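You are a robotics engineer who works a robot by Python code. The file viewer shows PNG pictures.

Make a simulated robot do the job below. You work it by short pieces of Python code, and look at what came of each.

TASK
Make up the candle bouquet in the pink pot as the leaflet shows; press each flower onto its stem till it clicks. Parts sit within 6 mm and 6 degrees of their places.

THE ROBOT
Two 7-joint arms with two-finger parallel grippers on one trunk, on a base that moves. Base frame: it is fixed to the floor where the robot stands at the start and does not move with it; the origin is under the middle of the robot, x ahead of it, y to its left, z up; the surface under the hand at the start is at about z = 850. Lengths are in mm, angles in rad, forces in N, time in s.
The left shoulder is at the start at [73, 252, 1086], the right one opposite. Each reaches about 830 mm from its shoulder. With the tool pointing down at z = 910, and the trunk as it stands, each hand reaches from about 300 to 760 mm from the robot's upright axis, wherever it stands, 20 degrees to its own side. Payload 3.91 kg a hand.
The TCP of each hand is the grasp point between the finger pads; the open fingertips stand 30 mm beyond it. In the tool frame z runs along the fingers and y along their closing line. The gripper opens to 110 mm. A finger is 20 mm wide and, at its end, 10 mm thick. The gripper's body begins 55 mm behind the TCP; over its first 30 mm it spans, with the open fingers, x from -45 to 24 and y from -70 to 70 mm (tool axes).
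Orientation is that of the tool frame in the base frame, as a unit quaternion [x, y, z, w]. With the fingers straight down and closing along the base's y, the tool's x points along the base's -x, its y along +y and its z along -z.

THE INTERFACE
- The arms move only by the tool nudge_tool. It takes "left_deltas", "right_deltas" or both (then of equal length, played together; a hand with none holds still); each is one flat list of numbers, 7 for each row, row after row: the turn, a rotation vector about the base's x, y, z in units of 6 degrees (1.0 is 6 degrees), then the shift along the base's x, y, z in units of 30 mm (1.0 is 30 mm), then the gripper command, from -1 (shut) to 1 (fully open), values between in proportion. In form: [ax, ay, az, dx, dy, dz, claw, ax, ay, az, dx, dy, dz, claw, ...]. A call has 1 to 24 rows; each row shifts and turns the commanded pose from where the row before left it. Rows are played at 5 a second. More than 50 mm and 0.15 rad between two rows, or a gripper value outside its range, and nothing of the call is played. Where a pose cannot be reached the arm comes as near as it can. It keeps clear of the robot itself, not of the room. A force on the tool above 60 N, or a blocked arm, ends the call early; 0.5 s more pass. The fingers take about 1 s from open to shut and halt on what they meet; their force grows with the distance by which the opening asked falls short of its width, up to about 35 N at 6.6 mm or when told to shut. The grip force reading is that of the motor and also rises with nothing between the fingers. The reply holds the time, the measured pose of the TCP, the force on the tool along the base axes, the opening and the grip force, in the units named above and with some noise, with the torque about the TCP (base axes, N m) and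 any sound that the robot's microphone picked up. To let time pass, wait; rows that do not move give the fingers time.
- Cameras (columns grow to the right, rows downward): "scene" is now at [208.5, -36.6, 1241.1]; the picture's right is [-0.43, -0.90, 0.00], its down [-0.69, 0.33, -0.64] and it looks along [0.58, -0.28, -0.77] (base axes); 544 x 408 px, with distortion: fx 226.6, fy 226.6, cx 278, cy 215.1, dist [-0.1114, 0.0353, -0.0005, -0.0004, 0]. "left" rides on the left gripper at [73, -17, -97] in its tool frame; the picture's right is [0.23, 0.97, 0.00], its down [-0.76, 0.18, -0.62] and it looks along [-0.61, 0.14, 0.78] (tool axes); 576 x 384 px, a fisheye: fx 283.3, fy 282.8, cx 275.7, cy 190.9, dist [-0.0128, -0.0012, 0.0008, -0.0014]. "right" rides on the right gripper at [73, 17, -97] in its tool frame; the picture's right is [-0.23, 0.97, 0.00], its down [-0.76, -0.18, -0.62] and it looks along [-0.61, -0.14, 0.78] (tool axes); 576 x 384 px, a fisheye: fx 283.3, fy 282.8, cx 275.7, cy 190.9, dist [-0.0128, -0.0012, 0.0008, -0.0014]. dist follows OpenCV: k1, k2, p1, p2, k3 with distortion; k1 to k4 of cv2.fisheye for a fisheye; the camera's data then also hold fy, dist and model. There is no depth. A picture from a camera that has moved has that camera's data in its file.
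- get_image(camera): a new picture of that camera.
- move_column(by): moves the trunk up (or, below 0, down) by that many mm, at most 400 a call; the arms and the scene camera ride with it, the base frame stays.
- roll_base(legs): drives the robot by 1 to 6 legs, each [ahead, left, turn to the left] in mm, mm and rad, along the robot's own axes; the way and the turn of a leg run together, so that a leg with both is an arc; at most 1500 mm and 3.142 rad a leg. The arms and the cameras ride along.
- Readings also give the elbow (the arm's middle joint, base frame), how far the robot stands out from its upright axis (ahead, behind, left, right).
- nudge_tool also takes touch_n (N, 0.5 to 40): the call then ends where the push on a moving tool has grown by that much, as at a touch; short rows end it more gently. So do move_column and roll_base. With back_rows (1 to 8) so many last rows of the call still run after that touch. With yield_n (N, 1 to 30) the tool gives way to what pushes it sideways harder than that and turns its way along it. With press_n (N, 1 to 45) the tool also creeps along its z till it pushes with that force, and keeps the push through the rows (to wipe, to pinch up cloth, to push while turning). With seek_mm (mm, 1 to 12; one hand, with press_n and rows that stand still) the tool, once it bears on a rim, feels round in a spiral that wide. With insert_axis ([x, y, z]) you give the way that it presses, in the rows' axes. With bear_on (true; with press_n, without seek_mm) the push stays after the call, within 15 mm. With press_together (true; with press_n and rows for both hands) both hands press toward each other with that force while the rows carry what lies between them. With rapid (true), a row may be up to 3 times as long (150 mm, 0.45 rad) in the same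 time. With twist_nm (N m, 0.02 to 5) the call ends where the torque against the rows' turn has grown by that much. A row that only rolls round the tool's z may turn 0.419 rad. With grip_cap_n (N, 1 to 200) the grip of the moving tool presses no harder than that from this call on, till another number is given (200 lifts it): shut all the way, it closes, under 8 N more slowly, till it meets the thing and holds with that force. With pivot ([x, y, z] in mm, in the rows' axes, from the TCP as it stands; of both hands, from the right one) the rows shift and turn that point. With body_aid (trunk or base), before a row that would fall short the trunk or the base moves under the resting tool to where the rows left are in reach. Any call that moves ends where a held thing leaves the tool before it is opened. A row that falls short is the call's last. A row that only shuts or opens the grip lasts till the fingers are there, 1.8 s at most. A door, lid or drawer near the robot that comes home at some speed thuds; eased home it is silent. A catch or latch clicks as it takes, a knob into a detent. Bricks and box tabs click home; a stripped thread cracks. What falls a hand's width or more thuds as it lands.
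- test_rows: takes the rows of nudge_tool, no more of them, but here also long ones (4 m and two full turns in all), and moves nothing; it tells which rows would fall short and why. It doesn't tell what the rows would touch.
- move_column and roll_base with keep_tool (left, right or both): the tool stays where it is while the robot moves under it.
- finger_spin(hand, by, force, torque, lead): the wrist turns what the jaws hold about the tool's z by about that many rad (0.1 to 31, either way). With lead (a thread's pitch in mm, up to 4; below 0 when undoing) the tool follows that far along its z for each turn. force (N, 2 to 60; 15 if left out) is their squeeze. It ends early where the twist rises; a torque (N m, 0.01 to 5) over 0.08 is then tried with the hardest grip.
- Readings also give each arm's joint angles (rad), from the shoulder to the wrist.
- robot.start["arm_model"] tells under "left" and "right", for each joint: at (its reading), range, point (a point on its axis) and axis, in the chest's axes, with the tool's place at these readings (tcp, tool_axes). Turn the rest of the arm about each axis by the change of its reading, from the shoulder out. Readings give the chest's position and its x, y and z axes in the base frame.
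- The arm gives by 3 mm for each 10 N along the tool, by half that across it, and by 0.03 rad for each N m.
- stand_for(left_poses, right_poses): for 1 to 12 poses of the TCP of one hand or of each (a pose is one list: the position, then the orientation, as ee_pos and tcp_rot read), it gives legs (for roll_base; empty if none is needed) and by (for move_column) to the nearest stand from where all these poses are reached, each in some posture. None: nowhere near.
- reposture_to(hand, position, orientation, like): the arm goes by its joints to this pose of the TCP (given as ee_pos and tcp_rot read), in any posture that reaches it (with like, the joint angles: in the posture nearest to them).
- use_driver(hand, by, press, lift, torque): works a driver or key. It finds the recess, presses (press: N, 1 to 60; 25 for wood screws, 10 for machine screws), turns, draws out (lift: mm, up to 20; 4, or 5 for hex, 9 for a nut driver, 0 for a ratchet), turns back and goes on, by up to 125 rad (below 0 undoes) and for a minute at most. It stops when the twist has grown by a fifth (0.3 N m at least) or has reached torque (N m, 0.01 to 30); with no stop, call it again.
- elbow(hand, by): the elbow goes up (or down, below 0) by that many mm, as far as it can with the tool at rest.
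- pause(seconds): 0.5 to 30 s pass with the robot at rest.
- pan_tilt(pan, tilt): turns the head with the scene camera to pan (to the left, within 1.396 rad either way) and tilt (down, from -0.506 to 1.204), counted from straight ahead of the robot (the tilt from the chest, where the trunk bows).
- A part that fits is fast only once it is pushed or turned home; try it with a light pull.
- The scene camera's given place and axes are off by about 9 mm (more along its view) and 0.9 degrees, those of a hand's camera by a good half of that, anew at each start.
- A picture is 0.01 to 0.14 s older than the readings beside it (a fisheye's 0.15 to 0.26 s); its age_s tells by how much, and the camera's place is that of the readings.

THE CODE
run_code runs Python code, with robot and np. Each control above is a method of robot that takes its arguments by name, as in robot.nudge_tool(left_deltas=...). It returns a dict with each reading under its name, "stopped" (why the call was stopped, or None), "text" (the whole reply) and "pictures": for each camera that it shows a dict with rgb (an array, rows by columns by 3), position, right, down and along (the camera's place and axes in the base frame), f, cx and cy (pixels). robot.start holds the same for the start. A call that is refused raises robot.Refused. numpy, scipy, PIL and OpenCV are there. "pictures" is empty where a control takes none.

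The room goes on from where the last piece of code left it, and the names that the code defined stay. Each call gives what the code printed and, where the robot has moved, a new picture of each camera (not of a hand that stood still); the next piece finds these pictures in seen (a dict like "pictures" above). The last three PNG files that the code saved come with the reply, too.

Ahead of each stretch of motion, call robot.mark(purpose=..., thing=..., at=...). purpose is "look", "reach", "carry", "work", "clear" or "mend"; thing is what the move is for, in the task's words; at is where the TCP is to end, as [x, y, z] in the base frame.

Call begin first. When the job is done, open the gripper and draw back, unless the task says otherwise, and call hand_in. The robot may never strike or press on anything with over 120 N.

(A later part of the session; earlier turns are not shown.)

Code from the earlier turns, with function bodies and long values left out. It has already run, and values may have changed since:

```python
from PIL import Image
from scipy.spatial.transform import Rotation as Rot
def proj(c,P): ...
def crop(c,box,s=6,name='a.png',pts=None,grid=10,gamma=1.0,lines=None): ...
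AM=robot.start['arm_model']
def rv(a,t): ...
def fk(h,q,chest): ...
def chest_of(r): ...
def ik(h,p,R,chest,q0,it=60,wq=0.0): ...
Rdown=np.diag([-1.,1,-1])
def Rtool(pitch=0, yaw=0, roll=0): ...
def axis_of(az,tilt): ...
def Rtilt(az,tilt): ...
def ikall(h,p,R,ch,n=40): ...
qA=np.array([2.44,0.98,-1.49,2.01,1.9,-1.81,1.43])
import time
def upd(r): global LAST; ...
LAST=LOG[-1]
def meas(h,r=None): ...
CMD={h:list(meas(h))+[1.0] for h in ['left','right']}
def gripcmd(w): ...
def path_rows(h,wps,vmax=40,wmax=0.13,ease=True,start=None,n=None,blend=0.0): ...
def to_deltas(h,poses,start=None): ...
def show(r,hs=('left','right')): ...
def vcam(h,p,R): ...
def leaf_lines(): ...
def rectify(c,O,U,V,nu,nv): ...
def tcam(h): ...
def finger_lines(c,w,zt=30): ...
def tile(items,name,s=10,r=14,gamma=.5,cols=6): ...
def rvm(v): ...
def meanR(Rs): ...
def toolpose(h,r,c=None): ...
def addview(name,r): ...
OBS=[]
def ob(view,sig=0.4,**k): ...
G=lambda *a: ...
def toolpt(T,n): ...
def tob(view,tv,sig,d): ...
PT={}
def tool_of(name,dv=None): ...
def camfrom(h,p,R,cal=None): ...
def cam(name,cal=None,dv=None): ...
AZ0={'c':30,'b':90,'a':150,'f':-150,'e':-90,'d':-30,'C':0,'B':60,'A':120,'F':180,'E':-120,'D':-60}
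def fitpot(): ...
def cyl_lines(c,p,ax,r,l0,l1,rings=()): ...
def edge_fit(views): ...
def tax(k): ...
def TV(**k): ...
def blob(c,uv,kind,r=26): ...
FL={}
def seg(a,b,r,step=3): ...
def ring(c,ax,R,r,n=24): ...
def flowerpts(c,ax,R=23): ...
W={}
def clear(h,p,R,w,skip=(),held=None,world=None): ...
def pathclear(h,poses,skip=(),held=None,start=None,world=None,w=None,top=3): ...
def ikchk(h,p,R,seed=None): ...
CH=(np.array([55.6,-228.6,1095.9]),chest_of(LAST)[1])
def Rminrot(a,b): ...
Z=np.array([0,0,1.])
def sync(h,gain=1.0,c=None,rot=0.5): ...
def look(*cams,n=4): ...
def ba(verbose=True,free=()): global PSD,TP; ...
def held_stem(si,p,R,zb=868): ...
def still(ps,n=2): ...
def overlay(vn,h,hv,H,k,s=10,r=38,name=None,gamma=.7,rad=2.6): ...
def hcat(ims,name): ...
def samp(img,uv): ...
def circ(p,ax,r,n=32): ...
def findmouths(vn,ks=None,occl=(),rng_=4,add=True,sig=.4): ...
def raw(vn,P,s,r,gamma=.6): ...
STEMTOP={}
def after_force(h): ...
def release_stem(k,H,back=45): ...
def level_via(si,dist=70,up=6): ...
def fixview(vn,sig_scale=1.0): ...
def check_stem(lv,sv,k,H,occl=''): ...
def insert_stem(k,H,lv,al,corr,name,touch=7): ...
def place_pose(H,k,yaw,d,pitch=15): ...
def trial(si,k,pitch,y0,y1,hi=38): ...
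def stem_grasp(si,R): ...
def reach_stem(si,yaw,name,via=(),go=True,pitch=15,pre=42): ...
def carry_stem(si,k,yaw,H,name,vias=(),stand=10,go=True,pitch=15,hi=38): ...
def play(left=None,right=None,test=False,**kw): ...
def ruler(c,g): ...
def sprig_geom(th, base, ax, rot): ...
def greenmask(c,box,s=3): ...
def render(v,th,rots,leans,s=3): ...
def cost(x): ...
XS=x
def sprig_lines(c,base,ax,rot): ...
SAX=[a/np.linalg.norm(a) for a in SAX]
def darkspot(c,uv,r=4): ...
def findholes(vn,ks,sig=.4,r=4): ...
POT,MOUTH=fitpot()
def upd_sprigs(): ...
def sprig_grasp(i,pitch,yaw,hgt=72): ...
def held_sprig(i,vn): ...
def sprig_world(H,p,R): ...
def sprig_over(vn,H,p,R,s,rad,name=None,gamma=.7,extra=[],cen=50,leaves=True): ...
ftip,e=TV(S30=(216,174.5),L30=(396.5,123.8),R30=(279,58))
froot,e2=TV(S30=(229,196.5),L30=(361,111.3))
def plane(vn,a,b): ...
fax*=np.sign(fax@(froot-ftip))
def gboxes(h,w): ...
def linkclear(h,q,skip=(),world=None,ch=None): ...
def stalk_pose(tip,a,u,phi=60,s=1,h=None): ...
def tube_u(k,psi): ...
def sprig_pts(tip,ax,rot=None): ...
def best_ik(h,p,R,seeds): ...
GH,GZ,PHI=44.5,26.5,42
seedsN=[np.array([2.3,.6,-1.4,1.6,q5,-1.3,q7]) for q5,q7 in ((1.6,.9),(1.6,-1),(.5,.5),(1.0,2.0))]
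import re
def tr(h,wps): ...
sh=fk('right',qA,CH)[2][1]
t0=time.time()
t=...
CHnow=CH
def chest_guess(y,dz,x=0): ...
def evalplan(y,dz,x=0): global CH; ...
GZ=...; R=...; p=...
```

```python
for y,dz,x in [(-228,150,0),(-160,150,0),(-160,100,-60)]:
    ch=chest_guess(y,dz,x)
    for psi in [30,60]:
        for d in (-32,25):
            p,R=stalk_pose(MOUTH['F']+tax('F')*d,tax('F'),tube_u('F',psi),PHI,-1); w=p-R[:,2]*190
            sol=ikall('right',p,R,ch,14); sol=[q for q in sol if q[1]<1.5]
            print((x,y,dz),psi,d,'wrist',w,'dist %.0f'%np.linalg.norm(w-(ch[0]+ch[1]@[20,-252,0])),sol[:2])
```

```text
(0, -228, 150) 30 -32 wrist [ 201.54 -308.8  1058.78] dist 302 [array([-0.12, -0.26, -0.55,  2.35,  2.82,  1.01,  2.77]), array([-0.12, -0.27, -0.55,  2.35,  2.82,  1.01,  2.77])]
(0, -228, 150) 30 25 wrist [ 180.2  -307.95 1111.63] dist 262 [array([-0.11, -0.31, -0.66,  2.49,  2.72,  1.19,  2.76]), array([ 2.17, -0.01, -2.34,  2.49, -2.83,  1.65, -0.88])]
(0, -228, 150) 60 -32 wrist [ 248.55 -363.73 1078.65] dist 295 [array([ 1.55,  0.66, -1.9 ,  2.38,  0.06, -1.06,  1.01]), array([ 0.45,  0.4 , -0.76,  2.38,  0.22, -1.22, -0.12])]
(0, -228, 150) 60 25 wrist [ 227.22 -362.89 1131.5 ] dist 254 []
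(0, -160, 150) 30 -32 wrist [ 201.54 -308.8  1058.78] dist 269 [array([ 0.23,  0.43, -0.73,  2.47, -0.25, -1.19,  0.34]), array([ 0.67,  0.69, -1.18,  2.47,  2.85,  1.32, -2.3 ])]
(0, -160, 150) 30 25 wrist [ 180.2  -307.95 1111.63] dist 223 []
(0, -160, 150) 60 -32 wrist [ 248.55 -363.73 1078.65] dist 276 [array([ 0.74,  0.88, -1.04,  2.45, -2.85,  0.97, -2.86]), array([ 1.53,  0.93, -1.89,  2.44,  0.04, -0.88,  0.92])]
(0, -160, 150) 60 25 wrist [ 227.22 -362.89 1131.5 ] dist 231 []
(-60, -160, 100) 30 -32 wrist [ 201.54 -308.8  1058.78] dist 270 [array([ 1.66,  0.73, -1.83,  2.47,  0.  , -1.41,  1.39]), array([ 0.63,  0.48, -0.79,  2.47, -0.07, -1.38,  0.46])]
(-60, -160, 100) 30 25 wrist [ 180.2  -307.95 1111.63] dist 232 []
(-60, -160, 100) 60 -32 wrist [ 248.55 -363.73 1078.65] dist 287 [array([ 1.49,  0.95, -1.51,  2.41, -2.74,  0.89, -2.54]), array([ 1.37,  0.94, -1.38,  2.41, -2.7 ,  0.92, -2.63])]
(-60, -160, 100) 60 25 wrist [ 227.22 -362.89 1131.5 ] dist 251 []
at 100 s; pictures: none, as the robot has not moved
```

```python
def chest_guess(y,dz,x=0):
    R=CHnow[1]; shl=np.array([72-{0:0,100:25,150:45}[dz]+x,y,1085.7+dz]); return (shl-R@[20,0,0],R)
CH=chest_guess(-150,150)
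def fallen_grip(phi,al,h=49,gz=24.):
    up_=Z-(Z@fax)*fax; up_/=np.linalg.norm(up_); side=np.cross(fax,up_); side*=-np.sign(side[1])
    u=np.cos(np.radians(al))*up_+np.sin(np.radians(al))*side
    p,R=stalk_pose(ftip,fax,u,phi,1,h=h); return p+R[:,2]*(GZ-gz),R
Wt=dict(W); seeds2=seedsN+[np.array([1.8,.6,-1.2,1.5,2.0,-1.4,2.3])]
def rep(tag,p,R,w,skip,world):
    b=best_ik('right',p,R,seeds2)
    cl=clear('right',p,R,w,skip=skip,world=world); cl=[c for c in cl if not(c[1]=='pot' and c[2][:3]=='tip')]
    print(' ',tag,'no ik' if b is None else 'm %.2f %s link %.0f %s'%(b[0],b[1],*linkclear('right',b[1],world=world)[0][:2]),[(round(float(c[0])),c[1],c[2]) for c in cl[:3]])
for gi,yaw,k,psi in [(2,10,'B',80),(3,15,'A',55),(4,15,'F',88),(1,0,'C',-75),(5,10,'E',30),(6,0,'D',-15)]:
    print(gi,k)
    if gi>1:
        ax=SAX[gi-1]; p,R=stalk_pose(PT['g%d'%gi]-ax*27,ax,axis_of(180+yaw,90),PHI,-1); phi,s,hh=PHI,-1,GH
    else: p,R=fallen_grip(78,22); phi,s,hh=78,1,49
    rep('pick',p,R,14,['sprig%d'%gi],Wt); del Wt['sprig%d'%gi]
    for d in (25,-33):
        p,R=stalk_pose(MOUTH[k]+tax(k)*d,tax(k),tube_u(k,psi),phi,s,hh); rep('d%d'%d,p,R,4 if d>0 else 11,['tube'+k],Wt)
    rep('back',p-R[:,2]*35,R,11,['tube'+k],Wt)
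    Wt['spr'+k]=sprig_pts(MOUTH[k]-tax(k)*36,axis_of(AZ0[k]+POT[3],24))
CH=CHnow
```

```text
2 B
  pick m 1.02 [ 1.73  0.7  -1.5   1.49  0.77 -0.83  0.89] link 45 steme [(8, 'racks', 'tip-'), (8, 'sprig3', 'body'), (10, 'racks', 'tip+')]
  d25 m 0.12 [ 2.22 -0.23 -2.01  1.25  1.33 -1.89  2.01] link 98 stema [(27, 'stemb', 'fin-'), (32, 'stemb', 'tip-'), (33, 'stemc', 'tip-')]
  d-33 m 0.13 [ 2.11 -0.18 -2.03  1.31  1.24 -1.87  2.08] link 49 stema [(12, 'stemb', 'fin-'), (16, 'stemb', 'tip-'), (17, 'tubeb', 'tip-')]
  back m 0.12 [ 2.17 -0.25 -2.03  1.29  1.32 -1.89  2.1 ] link 78 stema [(21, 'stemb', 'tip-'), (22, 'stemb', 'fin-'), (41, 'tubeb', 'tip-')]
3 A
  pick m 1.02 [ 1.73  0.82 -1.5   1.49  0.87 -0.7   0.67] link 95 sprig4 [(7, 'sprig4', 'body'), (8, 'racks', 'tip-'), (10, 'racks', 'tip+')]
  d25 m 0.13 [ 2.3  -0.11 -2.05  2.05  0.96 -1.87  2.19] link 113 stema [(34, 'stema', 'tip-'), (34, 'stema', 'fin-'), (35, 'stemb', 'tip-')]
  d-33 m 0.09 [ 2.1  -0.02 -2.09  2.01  0.73 -1.92  2.13] link 65 stema [(16, 'stema', 'body'), (18, 'tubea', 'tip-'), (19, 'stema', 'tip-')]
  back m 0.09 [ 2.2  -0.12 -2.11  2.07  0.89 -1.92  2.26] link 96 stema [(29, 'stema', 'tip-'), (39, 'stema', 'fin-'), (47, 'tubea', 'tip-')]
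4 F
  pick m 1.06 [ 1.61  0.9  -1.32  1.46  0.98 -0.7   0.44] link 93 sprig5 [(6, 'sprig5', 'body'), (7, 'sprig5', 'fin-'), (8, 'racks', 'tip-')]
  d25 m 0.06 [ 1.88  1.07 -1.64  2.45  0.97 -0.71 -0.09] link 142 steme [(24, 'stemf', 'fin-'), (31, 'stemf', 'tip-'), (32, 'stema', 'tip-')]
  d-33 m 0.20 [ 1.83  1.02 -1.75  2.31  0.86 -0.58 -0.11] link 101 stemf [(10, 'stemf', 'fin-'), (16, 'stemf', 'tip-'), (17, 'stemf', 'body')]
  back m 0.13 [ 1.83  1.13 -1.69  2.38  0.99 -0.61 -0.22] link 131 steme [(17, 'stemf', 'fin-'), (18, 'stemf', 'tip-'), (39, 'stemf', 'tip+')]
1 C
  pick m 1.05 [ 1.7   0.65 -1.43  1.42  1.37 -0.9   0.62] link 52 steme [(7, 'mat', 'tip-'), (16, 'mat', 'tip+'), (16, 'pot', 'cam')]
  d25 m 0.36 [ 1.47  0.35 -0.69  0.82  2.21 -1.64  1.91] link 29 sprig5 [(27, 'stemd', 'fin-'), (32, 'stemd', 'tip-'), (38, 'stemc', 'tip-')]
  d-33 m 0.38 [ 1.38  0.35 -0.71  0.82  2.19 -1.63  1.82] link 23 sprig5 [(13, 'pot', 'fin+'), (15, 'pot', 'fin-'), (16, 'stemd', 'fin-')]
  back m 0.29 [ 1.43  0.36 -0.7   0.7   2.19 -1.72  1.77] link -6 sprig5 [(22, 'racks', 'upper'), (25, 'stemd', 'tip-'), (28, 'pot', 'fin-')]
5 E
  pick m 1.06 [ 1.7   0.98 -1.49  1.46  0.92 -0.61  0.58] link 100 sprig5 [(10, 'racks', 'tip-'), (10, 'racks', 'tip+'), (16, 'sprig6', 'fin-')]
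  d25 m 0.45 [ 2.07  1.24 -1.93  2.07 -0.61  0.51  1.54] link 160 steme [(35, 'steme', 'tip-'), (38, 'stemf', 'tip+'), (38, 'stemf', 'tip-')]
  d-33 m 0.55 [ 1.19  1.09 -1.01  1.96  2.03 -0.7  -1.33] link 119 blue3 [(19, 'steme', 'tip-'), (22, 'tubee', 'tip-'), (25, 'pot', 'fin-')]
  back m 0.53 [ 1.97  1.22 -1.93  1.98 -0.52  0.52  1.36] link 132 blue3 [(39, 'steme', 'tip-'), (54, 'steme', 'tip+'), (55, 'tubee', 'tip-')]
6 D
  pick m 1.14 [ 1.6   1.   -1.31  1.37  0.98 -0.69  0.56] link 103 sprig6 [(9, 'racks', 'tip-'), (10, 'racks', 'tip+'), (31, 'racks', 'fin-')]
  d25 m 0.51 [ 1.5   0.73 -0.93  1.29  2.2  -1.5  -1.36] link 143 blue3 [(31, 'steme', 'tip+'), (35, 'stemd', 'tip-'), (39, 'stemd', 'tip+')]
  d-33 m 0.70 [ 1.93  0.76 -1.86  1.28 -0.35  1.17  1.38] link 103 pink2 [(16, 'pink2', 'cam'), (18, 'steme', 'tip+'), (24, 'stemd', 'tip-')]
  back m 0.50 [ 1.46  0.72 -0.94  1.22  2.18 -1.5  -1.45] link 112 blue3 [(42, 'pink2', 'cam'), (42, 'steme', 'tip+'), (52, 'stemd', 'tip-')]
at 100 s; pictures: none, as the robot has not moved
```

```python
robot.mark(purpose="reach",thing="stand from which the sprigs' stalks and all clear tubes are reached",at=[float(x) for x in CMD['right'][0]])
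r=upd(robot.roll_base(legs=[[0,80,0]],keep_tool='right')); print(r['text'])
if not r['stopped']:
    r=upd(robot.move_column(by=150,keep_tool='both')); print(r['text'])
```

```text
time: 101.7
left_ee_pos: [456.0, 115.7, 1085.7]
left_tcp_rot: [0.699, 0.589, -0.312, 0.26]
left_wrist_force: [-0.1, -0.4, -0.5]
left_moment: [0.01, 0.0, -0.01]
left_grip_width: 110.0
left_finger_force: 0.0
left_joint angles: [1.92, 1.126, -0.949, 1.777, 2.314, -1.576, -0.929]
left_elbow: [240.9, 393.8, 1074.7]
right_ee_pos: [639.8, -310.3, 1023.1]
right_tcp_rot: [0.008, 0.994, -0.005, 0.105]
right_wrist_force: [0.1, 0.2, -0.2]
right_moment: [0.02, -0.04, -0.02]
right_grip_width: 0.0
right_finger_force: 11.5
right_joint angles: [2.34, 0.443, -1.59, 1.281, 1.588, -1.578, 0.852]
right_elbow: [378.9, -515.3, 1162.0]
trunk travel left (down, up): [-352.0, 162.0]
robot x, y, heading: [-1.9, -152.5, -0.009]
stands out: [672.0, 306.0, 618.0, 436.0]
chest position: [56.0, -146.9, 1097.7]
chest axes: [[0.8608, -0.0028, -0.509], [0.003, 1.0, -0.0005], [0.509, -0.0011, 0.8608]]
head pan, tilt: [-0.445, 0.878]
time: 104.7
left_ee_pos: [454.8, 116.0, 1083.0]
left_tcp_rot: [0.699, 0.589, -0.313, 0.259]
left_wrist_force: [-0.5, 0.4, 0.7]
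left_moment: [0.01, 0.01, 0.0]
left_grip_width: 110.0
left_finger_force: 0.1
left_joint angles: [1.419, 1.056, -1.213, 1.602, 2.208, -1.37, -1.285]
left_elbow: [200.5, 382.5, 1196.7]
right_ee_pos: [639.2, -310.9, 1022.2]
right_tcp_rot: [0.008, 0.995, -0.005, 0.104]
right_wrist_force: [0.4, 0.1, -0.8]
right_moment: [0.03, 0.0, 0.01]
right_grip_width: 0.0
right_finger_force: 11.0
right_joint angles: [1.772, 0.302, -1.759, 0.972, 1.545, -1.274, 0.707]
right_elbow: [340.0, -472.2, 1248.5]
trunk travel left (down, up): [-502.0, 12.0]
robot x, y, heading: [-1.8, -152.6, -0.009]
stands out: [672.0, 280.0, 600.0, 397.0]
chest position: [-4.5, -147.1, 1250.9]
chest axes: [[0.983, -0.0029, -0.1834], [0.003, 1.0, 0.0], [0.1834, -0.0005, 0.983]]
head pan, tilt: [-0.445, 0.878]
at 105 s; pictures: scene, right, left
```

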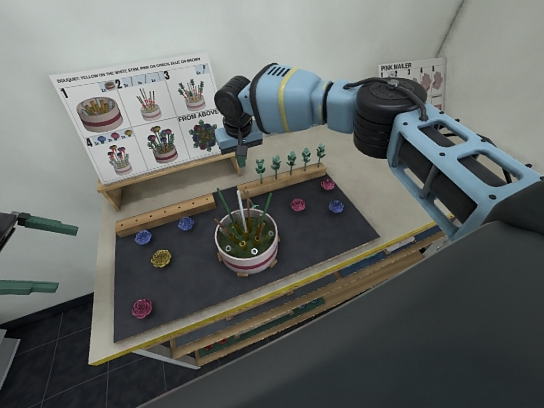

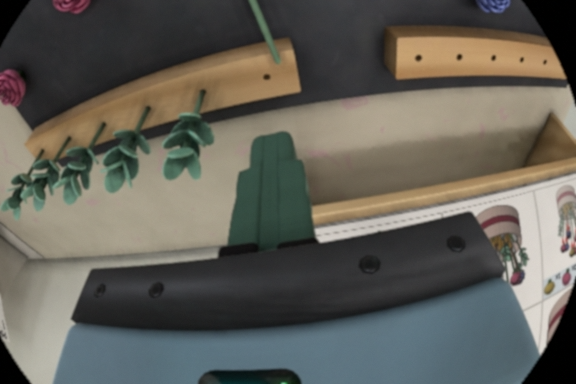

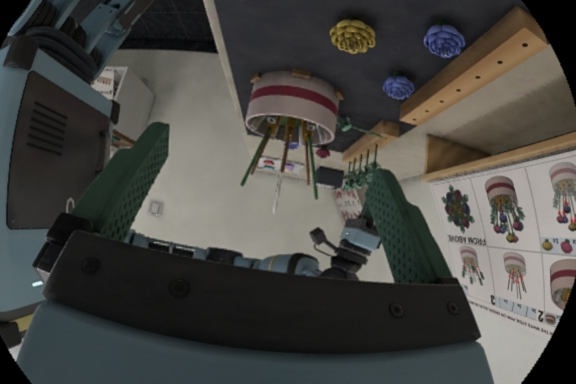

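```python
CH=chest_of(LAST); CHnow=CH
rv_,lv,sv=look('right','left','scene')
for h in ['left','right']:
    p,R=toolpose(h,LAST); print(h,meas(h)[0],fk(h,LAST[h+'_joint angles'],CH)[0]); CMD[h][0]=p; CMD[h][1]=R
findholes(rv_,['g1','s4','s5','s6','s7']); findholes(lv,['s1','s2','s3','s4','s5','s6'],r=3); findholes(sv,['s2','s3','s4','s5','s6'],r=2)
for v in (rv_,lv,sv): print(fixview(v))
c=cam(lv); crop(c,(230,90,420,225),7,'a.png',gamma=.7,pts=proj(c,[MOUTH['A'],MOUTH['B'],ftip,froot]+list(STEMTOP.values())+[PT['g%d'%i] for i in range(1,7)]))
c=cam(sv); crop(c,(200,135,345,285),7,'b.png',gamma=.8,pts=proj(c,[MOUTH[k] for k in 'ABCDEF']+[ftip,froot]+list(STEMTOP.values())+[PT['g%d'%i] for i in range(1,7)]))
```

```text
views ['R31', 'L31', 'S31']
left [ 454.8  116.  1083. ] [ 454.46  116.03 1083.59]
right [ 639.2 -310.9 1022.2] [ 639.27 -310.82 1021.21]
R31 {'s4': (0.2, 3.2), 's5': (0.1, 3.6), 's6': (-0.2, 3.9), 's7': (-0.2, 3.8)}
L31 {'s1': (1.3, -0.2), 's2': (1.2, 0.2), 's3': (0.6, 0.5), 's4': (0.5, 0.5), 's5': (0.6, 0.6), 's6': (0.3, 0.4)}
S31 {'s2': (-0.1, 0.3), 's3': (-0.2, 0.3), 's4': (-0.5, 0.3), 's5': (-0.2, 0.1), 's6': (-0.1, 0.1)}
[-3.1   0.48 -1.05 -0.04  0.03  0.03]
[-0.25 -0.99 -0.63  0.02  0.03 -0.02]
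[ 0.11 -0.21  0.06 -0.02 -0.02 -0.04]
at 105 s; pictures: a.png, b.png
```

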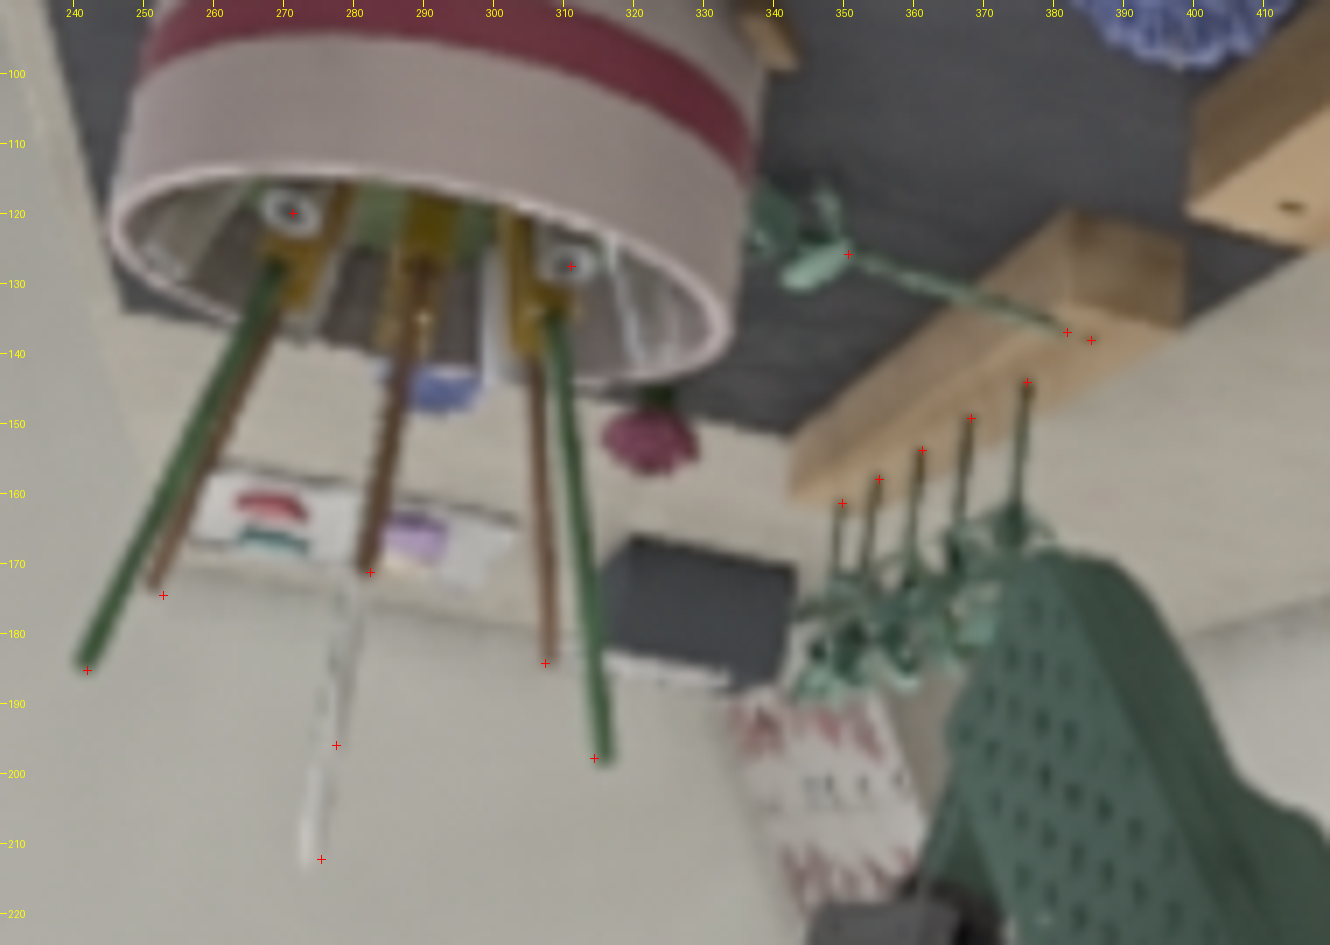

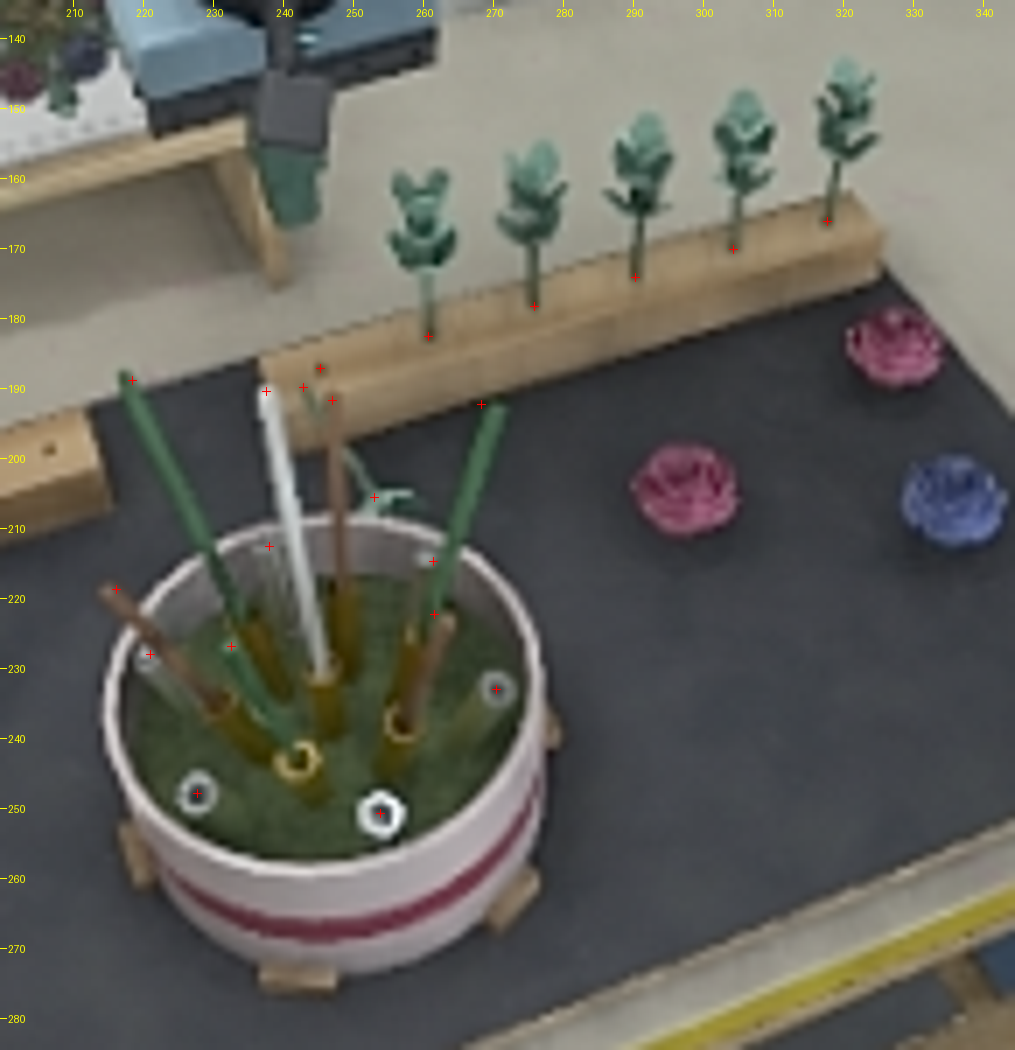

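```python
for k in 'abcdef':
    L=np.linalg.norm(STEMTOP[k]-MOUTH[k]); W['stem'+k]=seg(MOUTH[k],MOUTH[k]+axis_of(AZ0[k]+POT[3],16.5)*(110.5 if k in 'ace' else 80.5),3)
g14=gripcmd(14); g11=gripcmd(11)
def armcheck(h,ps,q0=None,world=None,skip=()):
    lo,hi=np.array(AM[h]['range']).T; q=np.array(q0 if q0 is not None else LAST[h+'_joint angles'],float); worst=(1e9,); mm=(9,); bad=[]
    for i,(p,R,g) in enumerate(ps):
        q,ep,er=ik(h,p,R,CH,q,it=25,wq=.03); m=np.minimum(q-lo,hi-q)
        if ep>1.5: bad.append((i,round(ep)))
        mm=min(mm,(round(float(m.min()),2),'j%d'%(m.argmin()+1),i)); l=linkclear(h,q,world=world,skip=skip)[0]; worst=min(worst,(round(l[0]),l[1],l[2],i))
    return dict(margin=mm,link=worst,bad=bad,q=q)
def sprig_pick(i,yaw):
    ax=SAX[i-1]; return stalk_pose(PT['g%d'%i]-ax*27,ax,axis_of(180+yaw,90),PHI,-1)
def pick_path(i,yaw,via=(),start=None):
    pg,Rg=sprig_pick(i,yaw); z=Rg[:,2]
    return path_rows('right',list(via)+[(pg-z*62+[0,0,10],Rg,g14),(pg-z*35,Rg,g14),(pg,Rg,g14)],vmax=32,wmax=.12,blend=.5,start=start)
def hpose(H,tip,R): return np.array(tip,float)-R@H['tip'],R
def tube_pose(H,k,psi,d):
    a=H['ax']; u=-np.array([0,0,1.]); u=u-(u@a)*a; u/=np.linalg.norm(u)
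    A=np.array([a,u,np.cross(a,u)]).T; aw=tax(k); uw=tube_u(k,psi); B=np.array([aw,uw,np.cross(aw,uw)]).T
    return hpose(H,MOUTH[k]+aw*d,B@A.T)
def slerp(R0,R1,u): return rvm(u*Rot.from_matrix(R1@R0.T).as_rotvec())@R0
def carry_path(H,k,psi,vias,start=None,hi=45,stand=9,lift=40):
    p,R,_=start or CMD['right']; p1,R1=tube_pose(H,k,psi,hi); p2,_=tube_pose(H,k,psi,stand)
    wp=[(p+R@H['ax']*lift,R,-1)]+[(*hpose(H,t,slerp(R,R1,u) if np.isscalar(u) else u),-1) for t,u in vias]+[(p1,R1,-1),(p2,R1,-1)]
    return path_rows('right',wp,vmax=36,wmax=.125,blend=.6,start=start)
def heldpts(H): return sprig_pts(H['tip'],H['ax'])[::2]
def nomH(i,yaw):
    p,R=sprig_pick(i,yaw); ax=SAX[i-1]; return dict(tip=(PT['g%d'%i]-ax*27-p)@R,ax=ax@R,ref=Rminrot(Z,ax)@axis_of(XS[7+i],90)@R)
p,R,g=CMD['right']; pg,Rg=sprig_pick(2,8)
psP=pick_path(2,8,via=[(p+[-35,-25,5],slerp(R,Rg,.5),g14)])
print(len(psP),pathclear('right',psP,top=5),armcheck('right',psP))
H2=nomH(2,8); Wt={k:v for k,v in W.items() if k!='sprig2'}
psC=carry_path(H2,'B',80,[([630,-345,1030],.05),([590,-270,1085],.3),([540,-175,1075],.85)],start=(pg,Rg,-1))
print(len(psC),pathclear('right',psC,start=(pg,Rg,-1),world=Wt,skip=['tubeB','racks'],held=heldpts(H2),w=4,top=5),armcheck('right',psP+psC,world=Wt))
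pe,Re=tube_pose(H2,'B',80,-34)
print(tr('right',psP[::2]+[psP[-1]]+psC[:-1]+[(pe,Re,-1)]) if len(psP[::2])+len(psC)<24 else tr('right',psP[::3]+[psP[-1]]+psC[1::2]+[(pe,Re,-1),(pe-Re[:,2]*40,Re,-1)]))
```

```text
8 [(0.6, 'sprig2', 'tip+', 6), (2.1, 'sprig2', 'fin+', 7), (2.3, 'sprig2', 'tip-', 6), (3.1, 'sprig2', 'fin-', 7), (7.7, 'racks', 'tip-', 7)] {'margin': (0.77, 'j6', 0), 'link': (39, 'steme', 'fore', 6), 'bad': [], 'q': array([ 1.47,  0.66, -1.65,  1.42,  0.79, -0.76,  0.98])}
17 [(12.6, 'sprig3', 'body', 0), (14.6, 'pot', 'held', 16), (16.7, 'sprig3', 'fin-', 0), (19.3, 'sprig3', 'held', 0), (20.4, 'stemb', 'fin-', 16)] {'margin': (0.07, 'j6', 22), 'link': (39, 'steme', 'fore', 6), 'bad': [], 'q': array([ 1.78, -0.21, -1.98,  1.22,  1.23, -1.89,  1.99])}
every row is in reach
at 105 s; pictures: scene
```

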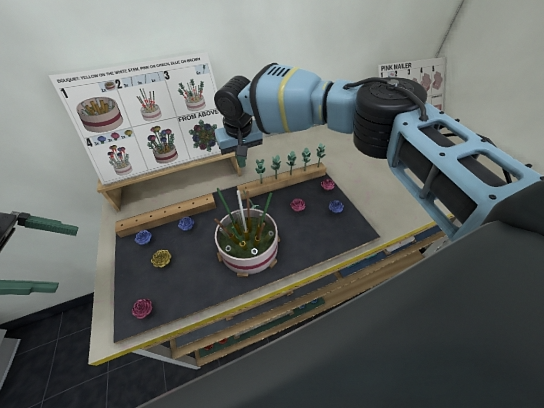

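```python
def pre_path(i,yaw,via=(),start=None):
    pg,Rg=sprig_pick(i,yaw); z=Rg[:,2]
    return path_rows('right',list(via)+[(pg-z*62,Rg,g14),(pg-z*32+[0,0,-3],Rg,g14)],vmax=32,wmax=.12,blend=.5,start=start)
ps=pre_path(2,8,via=[(p+[-35,-25,5],slerp(R,Rg,.5),g14)]); print(pathclear('right',ps+[(pg,Rg,g14)],top=4))
robot.mark(purpose="reach",thing="leaf sprig, by its stalk",at=[float(x) for x in pg])
r=play(right=still(ps,2)); print(r['right_elbow'],linkclear('right',r['right_joint angles'])[:2])
rv_,=look('right')
def sprigview(vn,i,name='a.png'):
    c=cam(vn); g=PT['g%d'%i]; u=np.round(proj(c,g+[0,0,25])[0]).astype(int)
    crop(c,(u[0]-110,max(u[1]-90,0),u[0]+110,max(u[1]-90,0)+200),5,name,gamma=.7,pts=proj(c,[PT['g%d'%j] for j in range(1,7)]+[g+SAX[i-1]*(GH-27)]),lines=sprig_lines(c,g,SAX[i-1],XS[7+i])+cyl_lines(c,g,SAX[i-1],2.15,0,40))
sprigview(rv_,2)
```

```text
[(2.1, 'sprig2', 'fin+', 7), (2.8, 'sprig2', 'tip-', 7), (3.1, 'sprig2', 'fin-', 7), (3.1, 'sprig2', 'tip+', 7)]
t 106.9 stopped: None
right pos [ 612.4 -375.4  951.7] cmd-err [0.56 0.34 1.33] rot err [ 0.17  0.   -0.15] F [-0.9, -0.7, 0.2] M [-0.01, -0.04, -0.01] w 14.1 gf 0.2 q [1.639, 0.702, -1.881, 1.545, 0.801, -0.731, 1.159]
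  >> right joints allow a turn about the tool's z of: [3.316, -4.712]
[282.4, -592.0, 1208.9] [(35.76173264103781, 'steme', 'fore'), (72.77990313148246, 'stemd', 'fore')]
views ['R32']
at 107 s; pictures: scene, right, a.png
```

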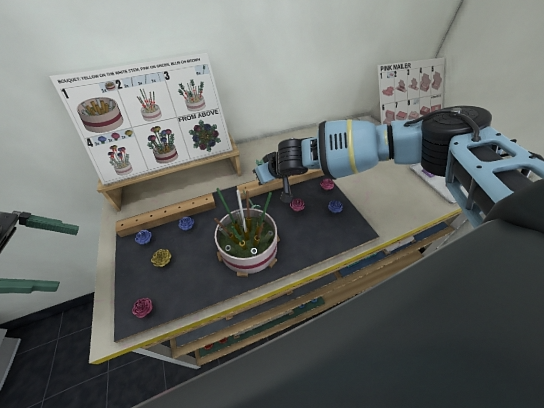

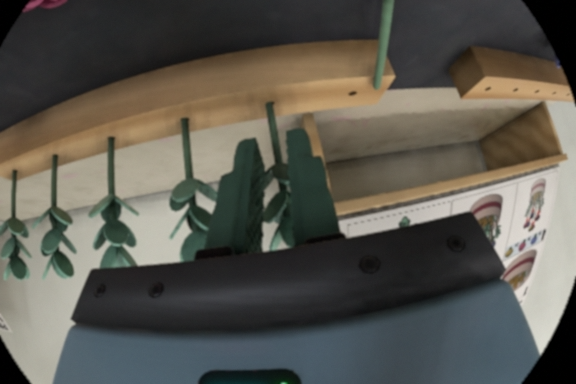

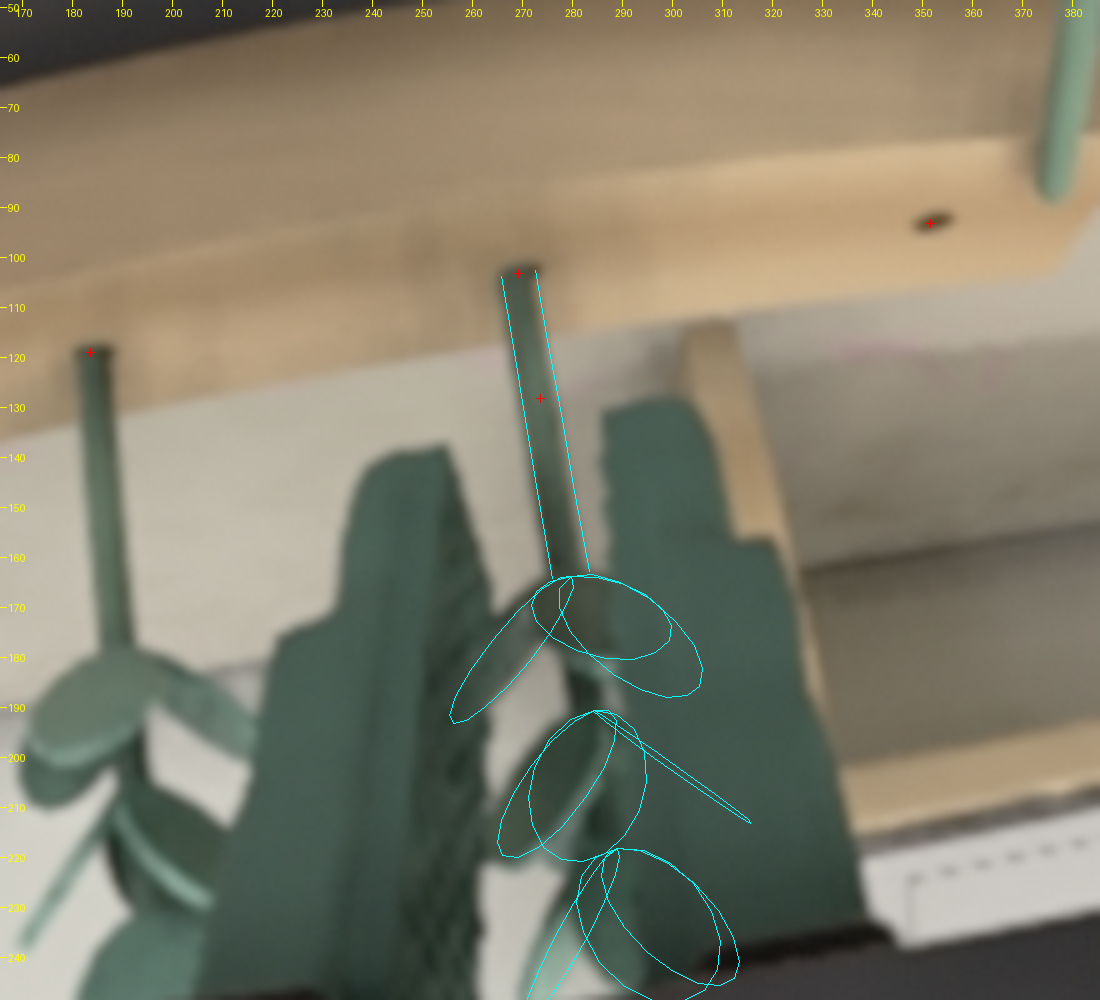

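```python
findholes(rv_,['g1','s7','s6'],r=5); ob(rv_,.6,g2=(269.6,102.7),g3=(184.3,118.6)); print(fixview(rv_))
def take_sprig(i,yaw,vn):
    pg,Rg=sprig_pick(i,yaw); p,R=tool_of(vn); print('actual-cmd',p-CMD['right'][0]); CMD['right'][0]=p
    z=Rg[:,2]; ps=[(pg-z*22+[0,0,-2.5],Rg,g14),(pg-z*8+[0,0,-1],Rg,g14),(pg,Rg,g14),(pg,Rg,g14),(pg,Rg,-1.0),(pg,Rg,-1.0)]
    r=play(right=ps,grip_cap_n=200)
    v,=look('right'); sprigview(v,i); return v
gv=take_sprig(2,8,rv_)
```

```text
R32 {'g1': (0.6, -0.3), 's7': (0.1, -0.1), 's6': (-0.0, -0.0)}
[-0.12 -0.42  0.25 -0.01 -0.    0.01]
actual-cmd [-0.14  0.35  1.48]
t 108.6 stopped: None
right pos [ 632.2 -372.5  928.3] cmd-err [-0.36 -0.17 -0.93] rot err [ 0.06  0.1  -0.19] F [0.2, -0.4, -0.3] M [-0.01, -0.03, -0.03] w 3.4 gf 34.8 q [1.593, 0.632, -1.878, 1.405, 0.824, -0.67, 1.115]
  >> right joints allow a turn about the tool's z of: [3.316, -4.712]
views ['R33']
at 109 s; pictures: scene, right, a.png
```

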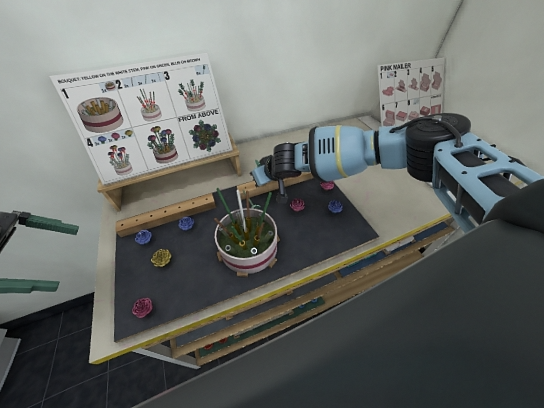

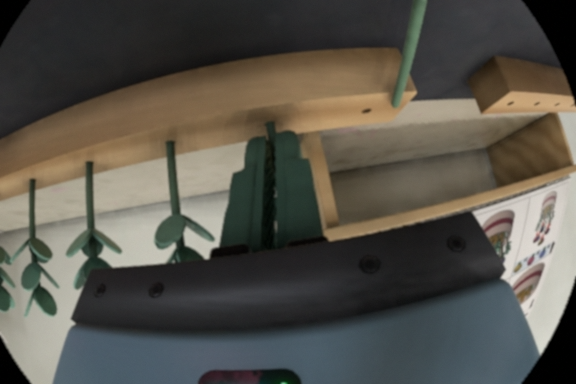

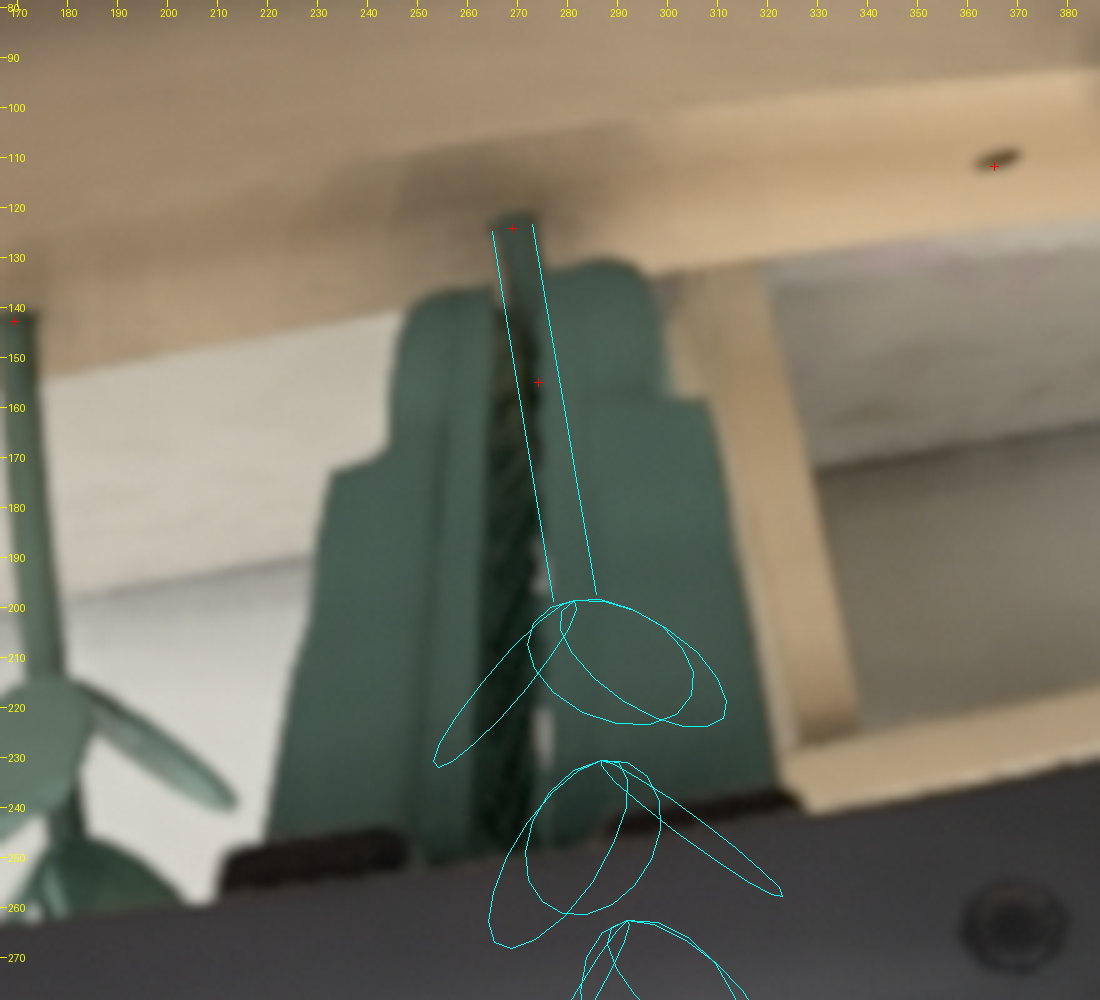

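```python
def inhand(i,vn,holes):
    findholes(vn,holes,r=5); print(fixview(vn)); H=held_sprig(i,vn); print('y off',H['tip'][1],H['ax'][1])
    H['tip'][1]=0; H['ax'][1]=0; H['ax']/=np.linalg.norm(H['ax']); CMD['right'][0]=tool_of(vn)[0]; W.pop('sprig%d'%i,None); print(H); return H
def do_carry(H,k,psi,vias,go=True,name="leaf sprig into a clear tube",minclear=7,**kw):
    ps=carry_path(H,k,psi,vias,**kw); pc=pathclear('right',ps,skip=['tube'+k,'racks'],held=heldpts(H),w=4,top=5); ac=armcheck('right',ps); print(len(ps),pc,ac)
    pe,Re=tube_pose(H,k,psi,-34); t=tr('right',ps+[(pe,Re,-1),(pe-Re[:,2]*40,Re,-1)]); print(t)
    if not go or pc[0][0]<minclear or ac['link'][0]<15 or 'every row' not in t: print('NOT PLAYED'); return None
    robot.mark(purpose="carry",thing=name,at=[float(x) for x in pe])
    r=play(right=still(ps,2)); print(r['right_elbow'],linkclear('right',r['right_joint angles'])[:2])
    return look('right','left','scene')
def check_sprig(vs,k,H,occl=''):
    rv_,lv,sv=vs
    findmouths(rv_,ks=[x for x in 'ABCDEF' if 'spr'+x not in W],occl=occl)
    if any(o[0]==rv_ for o in OBS): print('dv',fixview(rv_))
    p,R=tool_of(rv_); d=p+R@H['tip']-MOUTH[k]; ax=tax(k); lat=d-(d@ax)*ax
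    print('along',d@ax,'lateral',lat,'in tool',lat@R,'axis err deg',np.degrees(np.cross(R@H['ax'],ax)))
    P_=MOUTH[k]+ax*6; a=[];b=[]
    for v,s,rr in ((rv_,8,30),(lv,15,16),(sv,15,16)):
        c=cam(v); u=np.round(proj(c,P_)[0]).astype(int); box=(u[0]-rr,u[1]-rr,u[0]+rr,u[1]+rr)
        L=cyl_lines(c,p+R@H['tip'],R@H['ax'],2.15,0,35,[(0,2.15)])+cyl_lines(c,MOUTH[k],ax,7.1,-20,0,[(0,7.1)])
        a.append(np.array(crop(c,box,s,None,lines=L,pts=proj(c,MOUTH[k]),gamma=.7,grid=5))); b.append(np.array(crop(c,box,s,None,gamma=.6,grid=5)))
    Image.fromarray(np.vstack([np.hstack(a),np.hstack(b)])).save('a.png'); return d@ax,lat
Hs=inhand(2,gv,['g1','s7','s6'])
vs=do_carry(Hs,'B',80,[([630,-345,1030],.05),([590,-270,1085],.3),([540,-175,1075],.85)])
if vs: al,lat=check_sprig(vs,'B',Hs)
```

```text
R33 {'g1': (0.8, -1.4), 's7': (0.0, -0.9), 's6': (-0.3, -0.7)}
[-0.01 -0.68  0.78  0.01 -0.    0.02]
y off -0.022672234414581265 0.0029358792797396114
{'tip': array([28.91,  0.  , 59.92]), 'ax': array([-0.67,  0.  , -0.74]), 'ref': array([-0.59,  0.6 ,  0.53])}
17 [(12.9, 'sprig3', 'body', 0), (14.6, 'pot', 'held', 16), (16.7, 'sprig3', 'fin-', 0), (20.5, 'stemb', 'fin-', 16), (21.7, 'sprig3', 'held', 0)] {'margin': (0.09, 'j6', 14), 'link': (45, 'steme', 'fore', 0), 'bad': [], 'q': array([ 1.79, -0.21, -2.  ,  1.22,  1.25, -1.88,  1.99])}
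every row is in reach
t 112.6 stopped: None
right pos [ 485.  -156.7 1010.5] cmd-err [ 0.71  0.08 -0.9 ] rot err [ 0.04 -0.11 -0.  ] F [0.2, 0.8, -0.1] M [0.0, 0.01, -0.01] w 3.5 gf 35.4 q [1.775, -0.22, -2.005, 1.197, 1.244, -1.874, 1.984]
  >> right joints allow a turn about the tool's z of: [1.047, -4.887]
[331.0, -301.7, 1250.3] [(78.14864303172257, 'stema', 'fore'), (86.57656453855341, 'stemo', 'fore')]
views ['R34', 'L34', 'S34']
R34 shift [0.  1.5] {'A': (0.5, 1.0), 'B': (-0.3, 1.5)}
dv [-0.4   0.45 -0.39  0.01  0.03  0.01]
along 8.773897292769863 lateral [ 0.35  1.26 -0.5 ] in tool [ 0.45  1.26 -0.4 ] axis err deg [-0.05  0.07 -0.01]
at 113 s; pictures: scene, right, a.png
```

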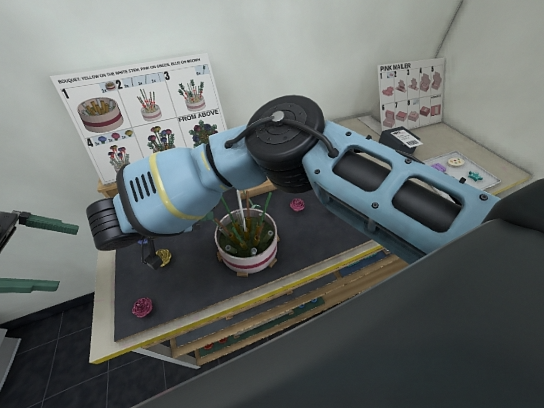

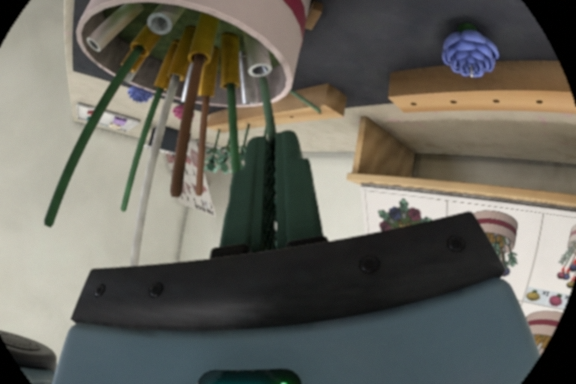

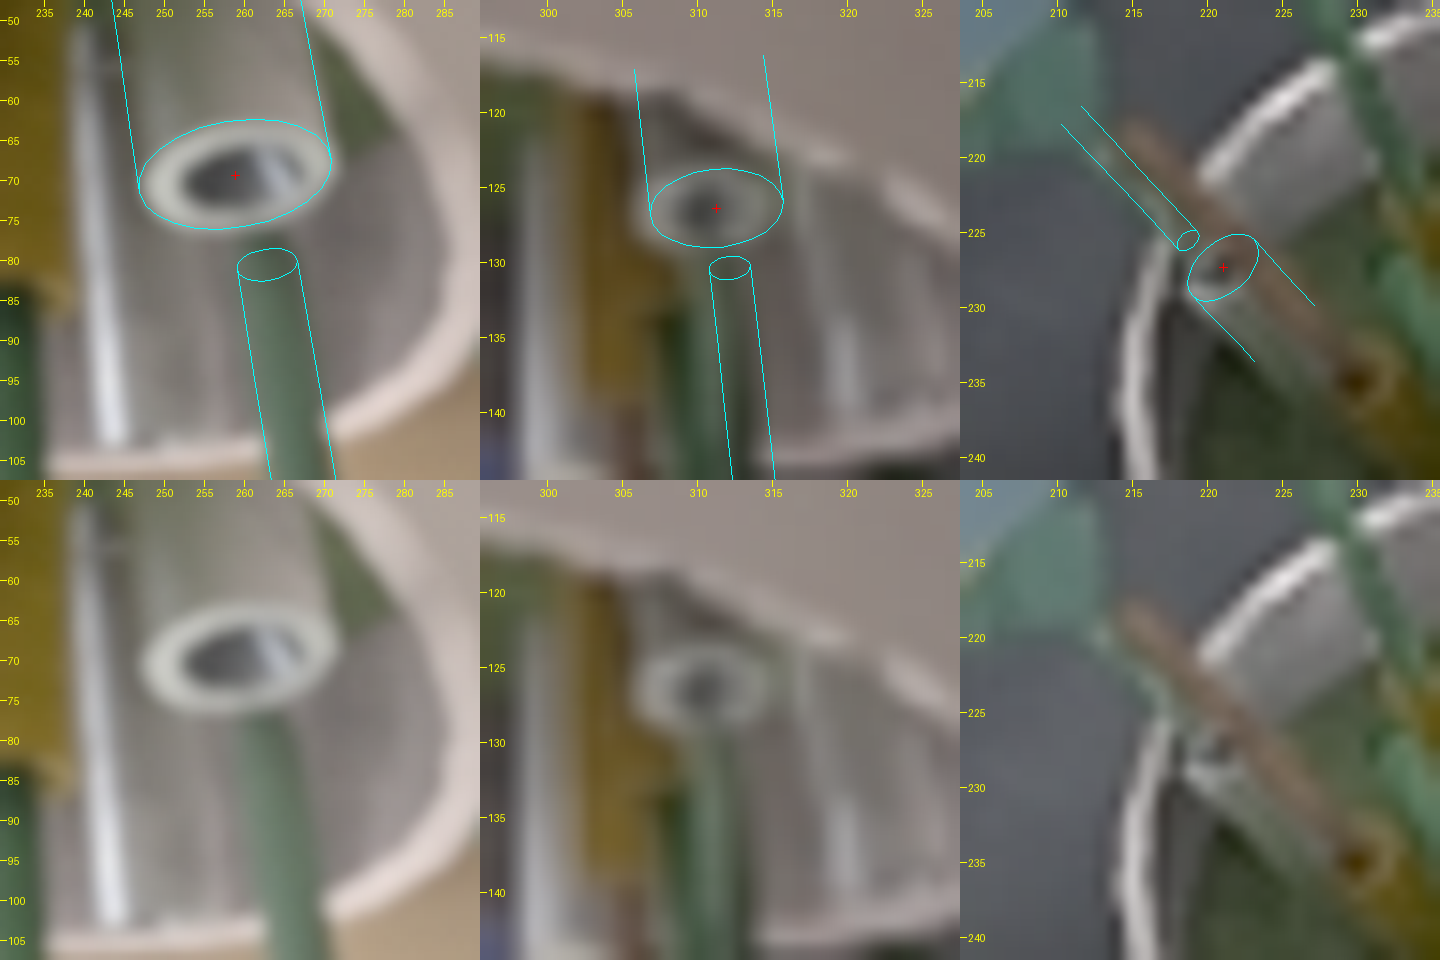

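```python
def insert_sprig(k,al,corr,touch=4,depth_max=40):
    ax=tax(k); p0,R0_,_=CMD['right']; pA=toolpose('right',LAST)[0]; corr=np.array(corr,float); corr-=ax*(corr@ax)
    D=al+depth_max
    ps=[(p0+corr-ax*s,R0_,-1) for s in [2,8,17,26,D-14,D-10,D-7,D-4,D-2,D]]
    robot.mark(purpose="work",thing="slide the leaf sprig down into its clear tube",at=[float(x) for x in p0+corr-ax*(al+36)])
    r=play(right=ps,touch_n=touch)
    depth=(pA-toolpose('right',r)[0])@ax-al; print('depth',depth); return depth,r
depth,r=insert_sprig('B',al-2,[.1,-1.4,.5])
vs=look('right','left')
c=cam(vs[0]); u=np.round(proj(c,MOUTH['B'])[0]).astype(int); crop(c,(u[0]-60,u[1]-50,u[0]+60,u[1]+50),8,'a.png',gamma=.7,pts=proj(c,MOUTH['B']))
```

```text
t 115.7 stopped: stopped in row 10 (right hand): the force on the tool changed by as much as was asked; the commanded pose now lies on the row's line, as far along as the tool got
right pos [ 476.6 -170.7  969.9] cmd-err [1.58 2.3  1.4 ] rot err [ 0.04 -0.11 -0.  ] F [0.0, -0.6, 0.2] M [0.0, 0.0, -0.04] w 3.5 gf 35.3 q [1.724, -0.194, -2.059, 1.241, 1.222, -1.831, 2.047]
  >> right joints allow a turn about the tool's z of: [1.047, -5.061]
  >> stopped in row 10 (right hand): the force on the tool changed by as much as was asked; the commanded pose now lies on the row's line, as far along as the tool got
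  (re-synced right )
depth 37.16414999812433
views ['R35', 'L35']
at 116 s; pictures: scene, right, a.png
```

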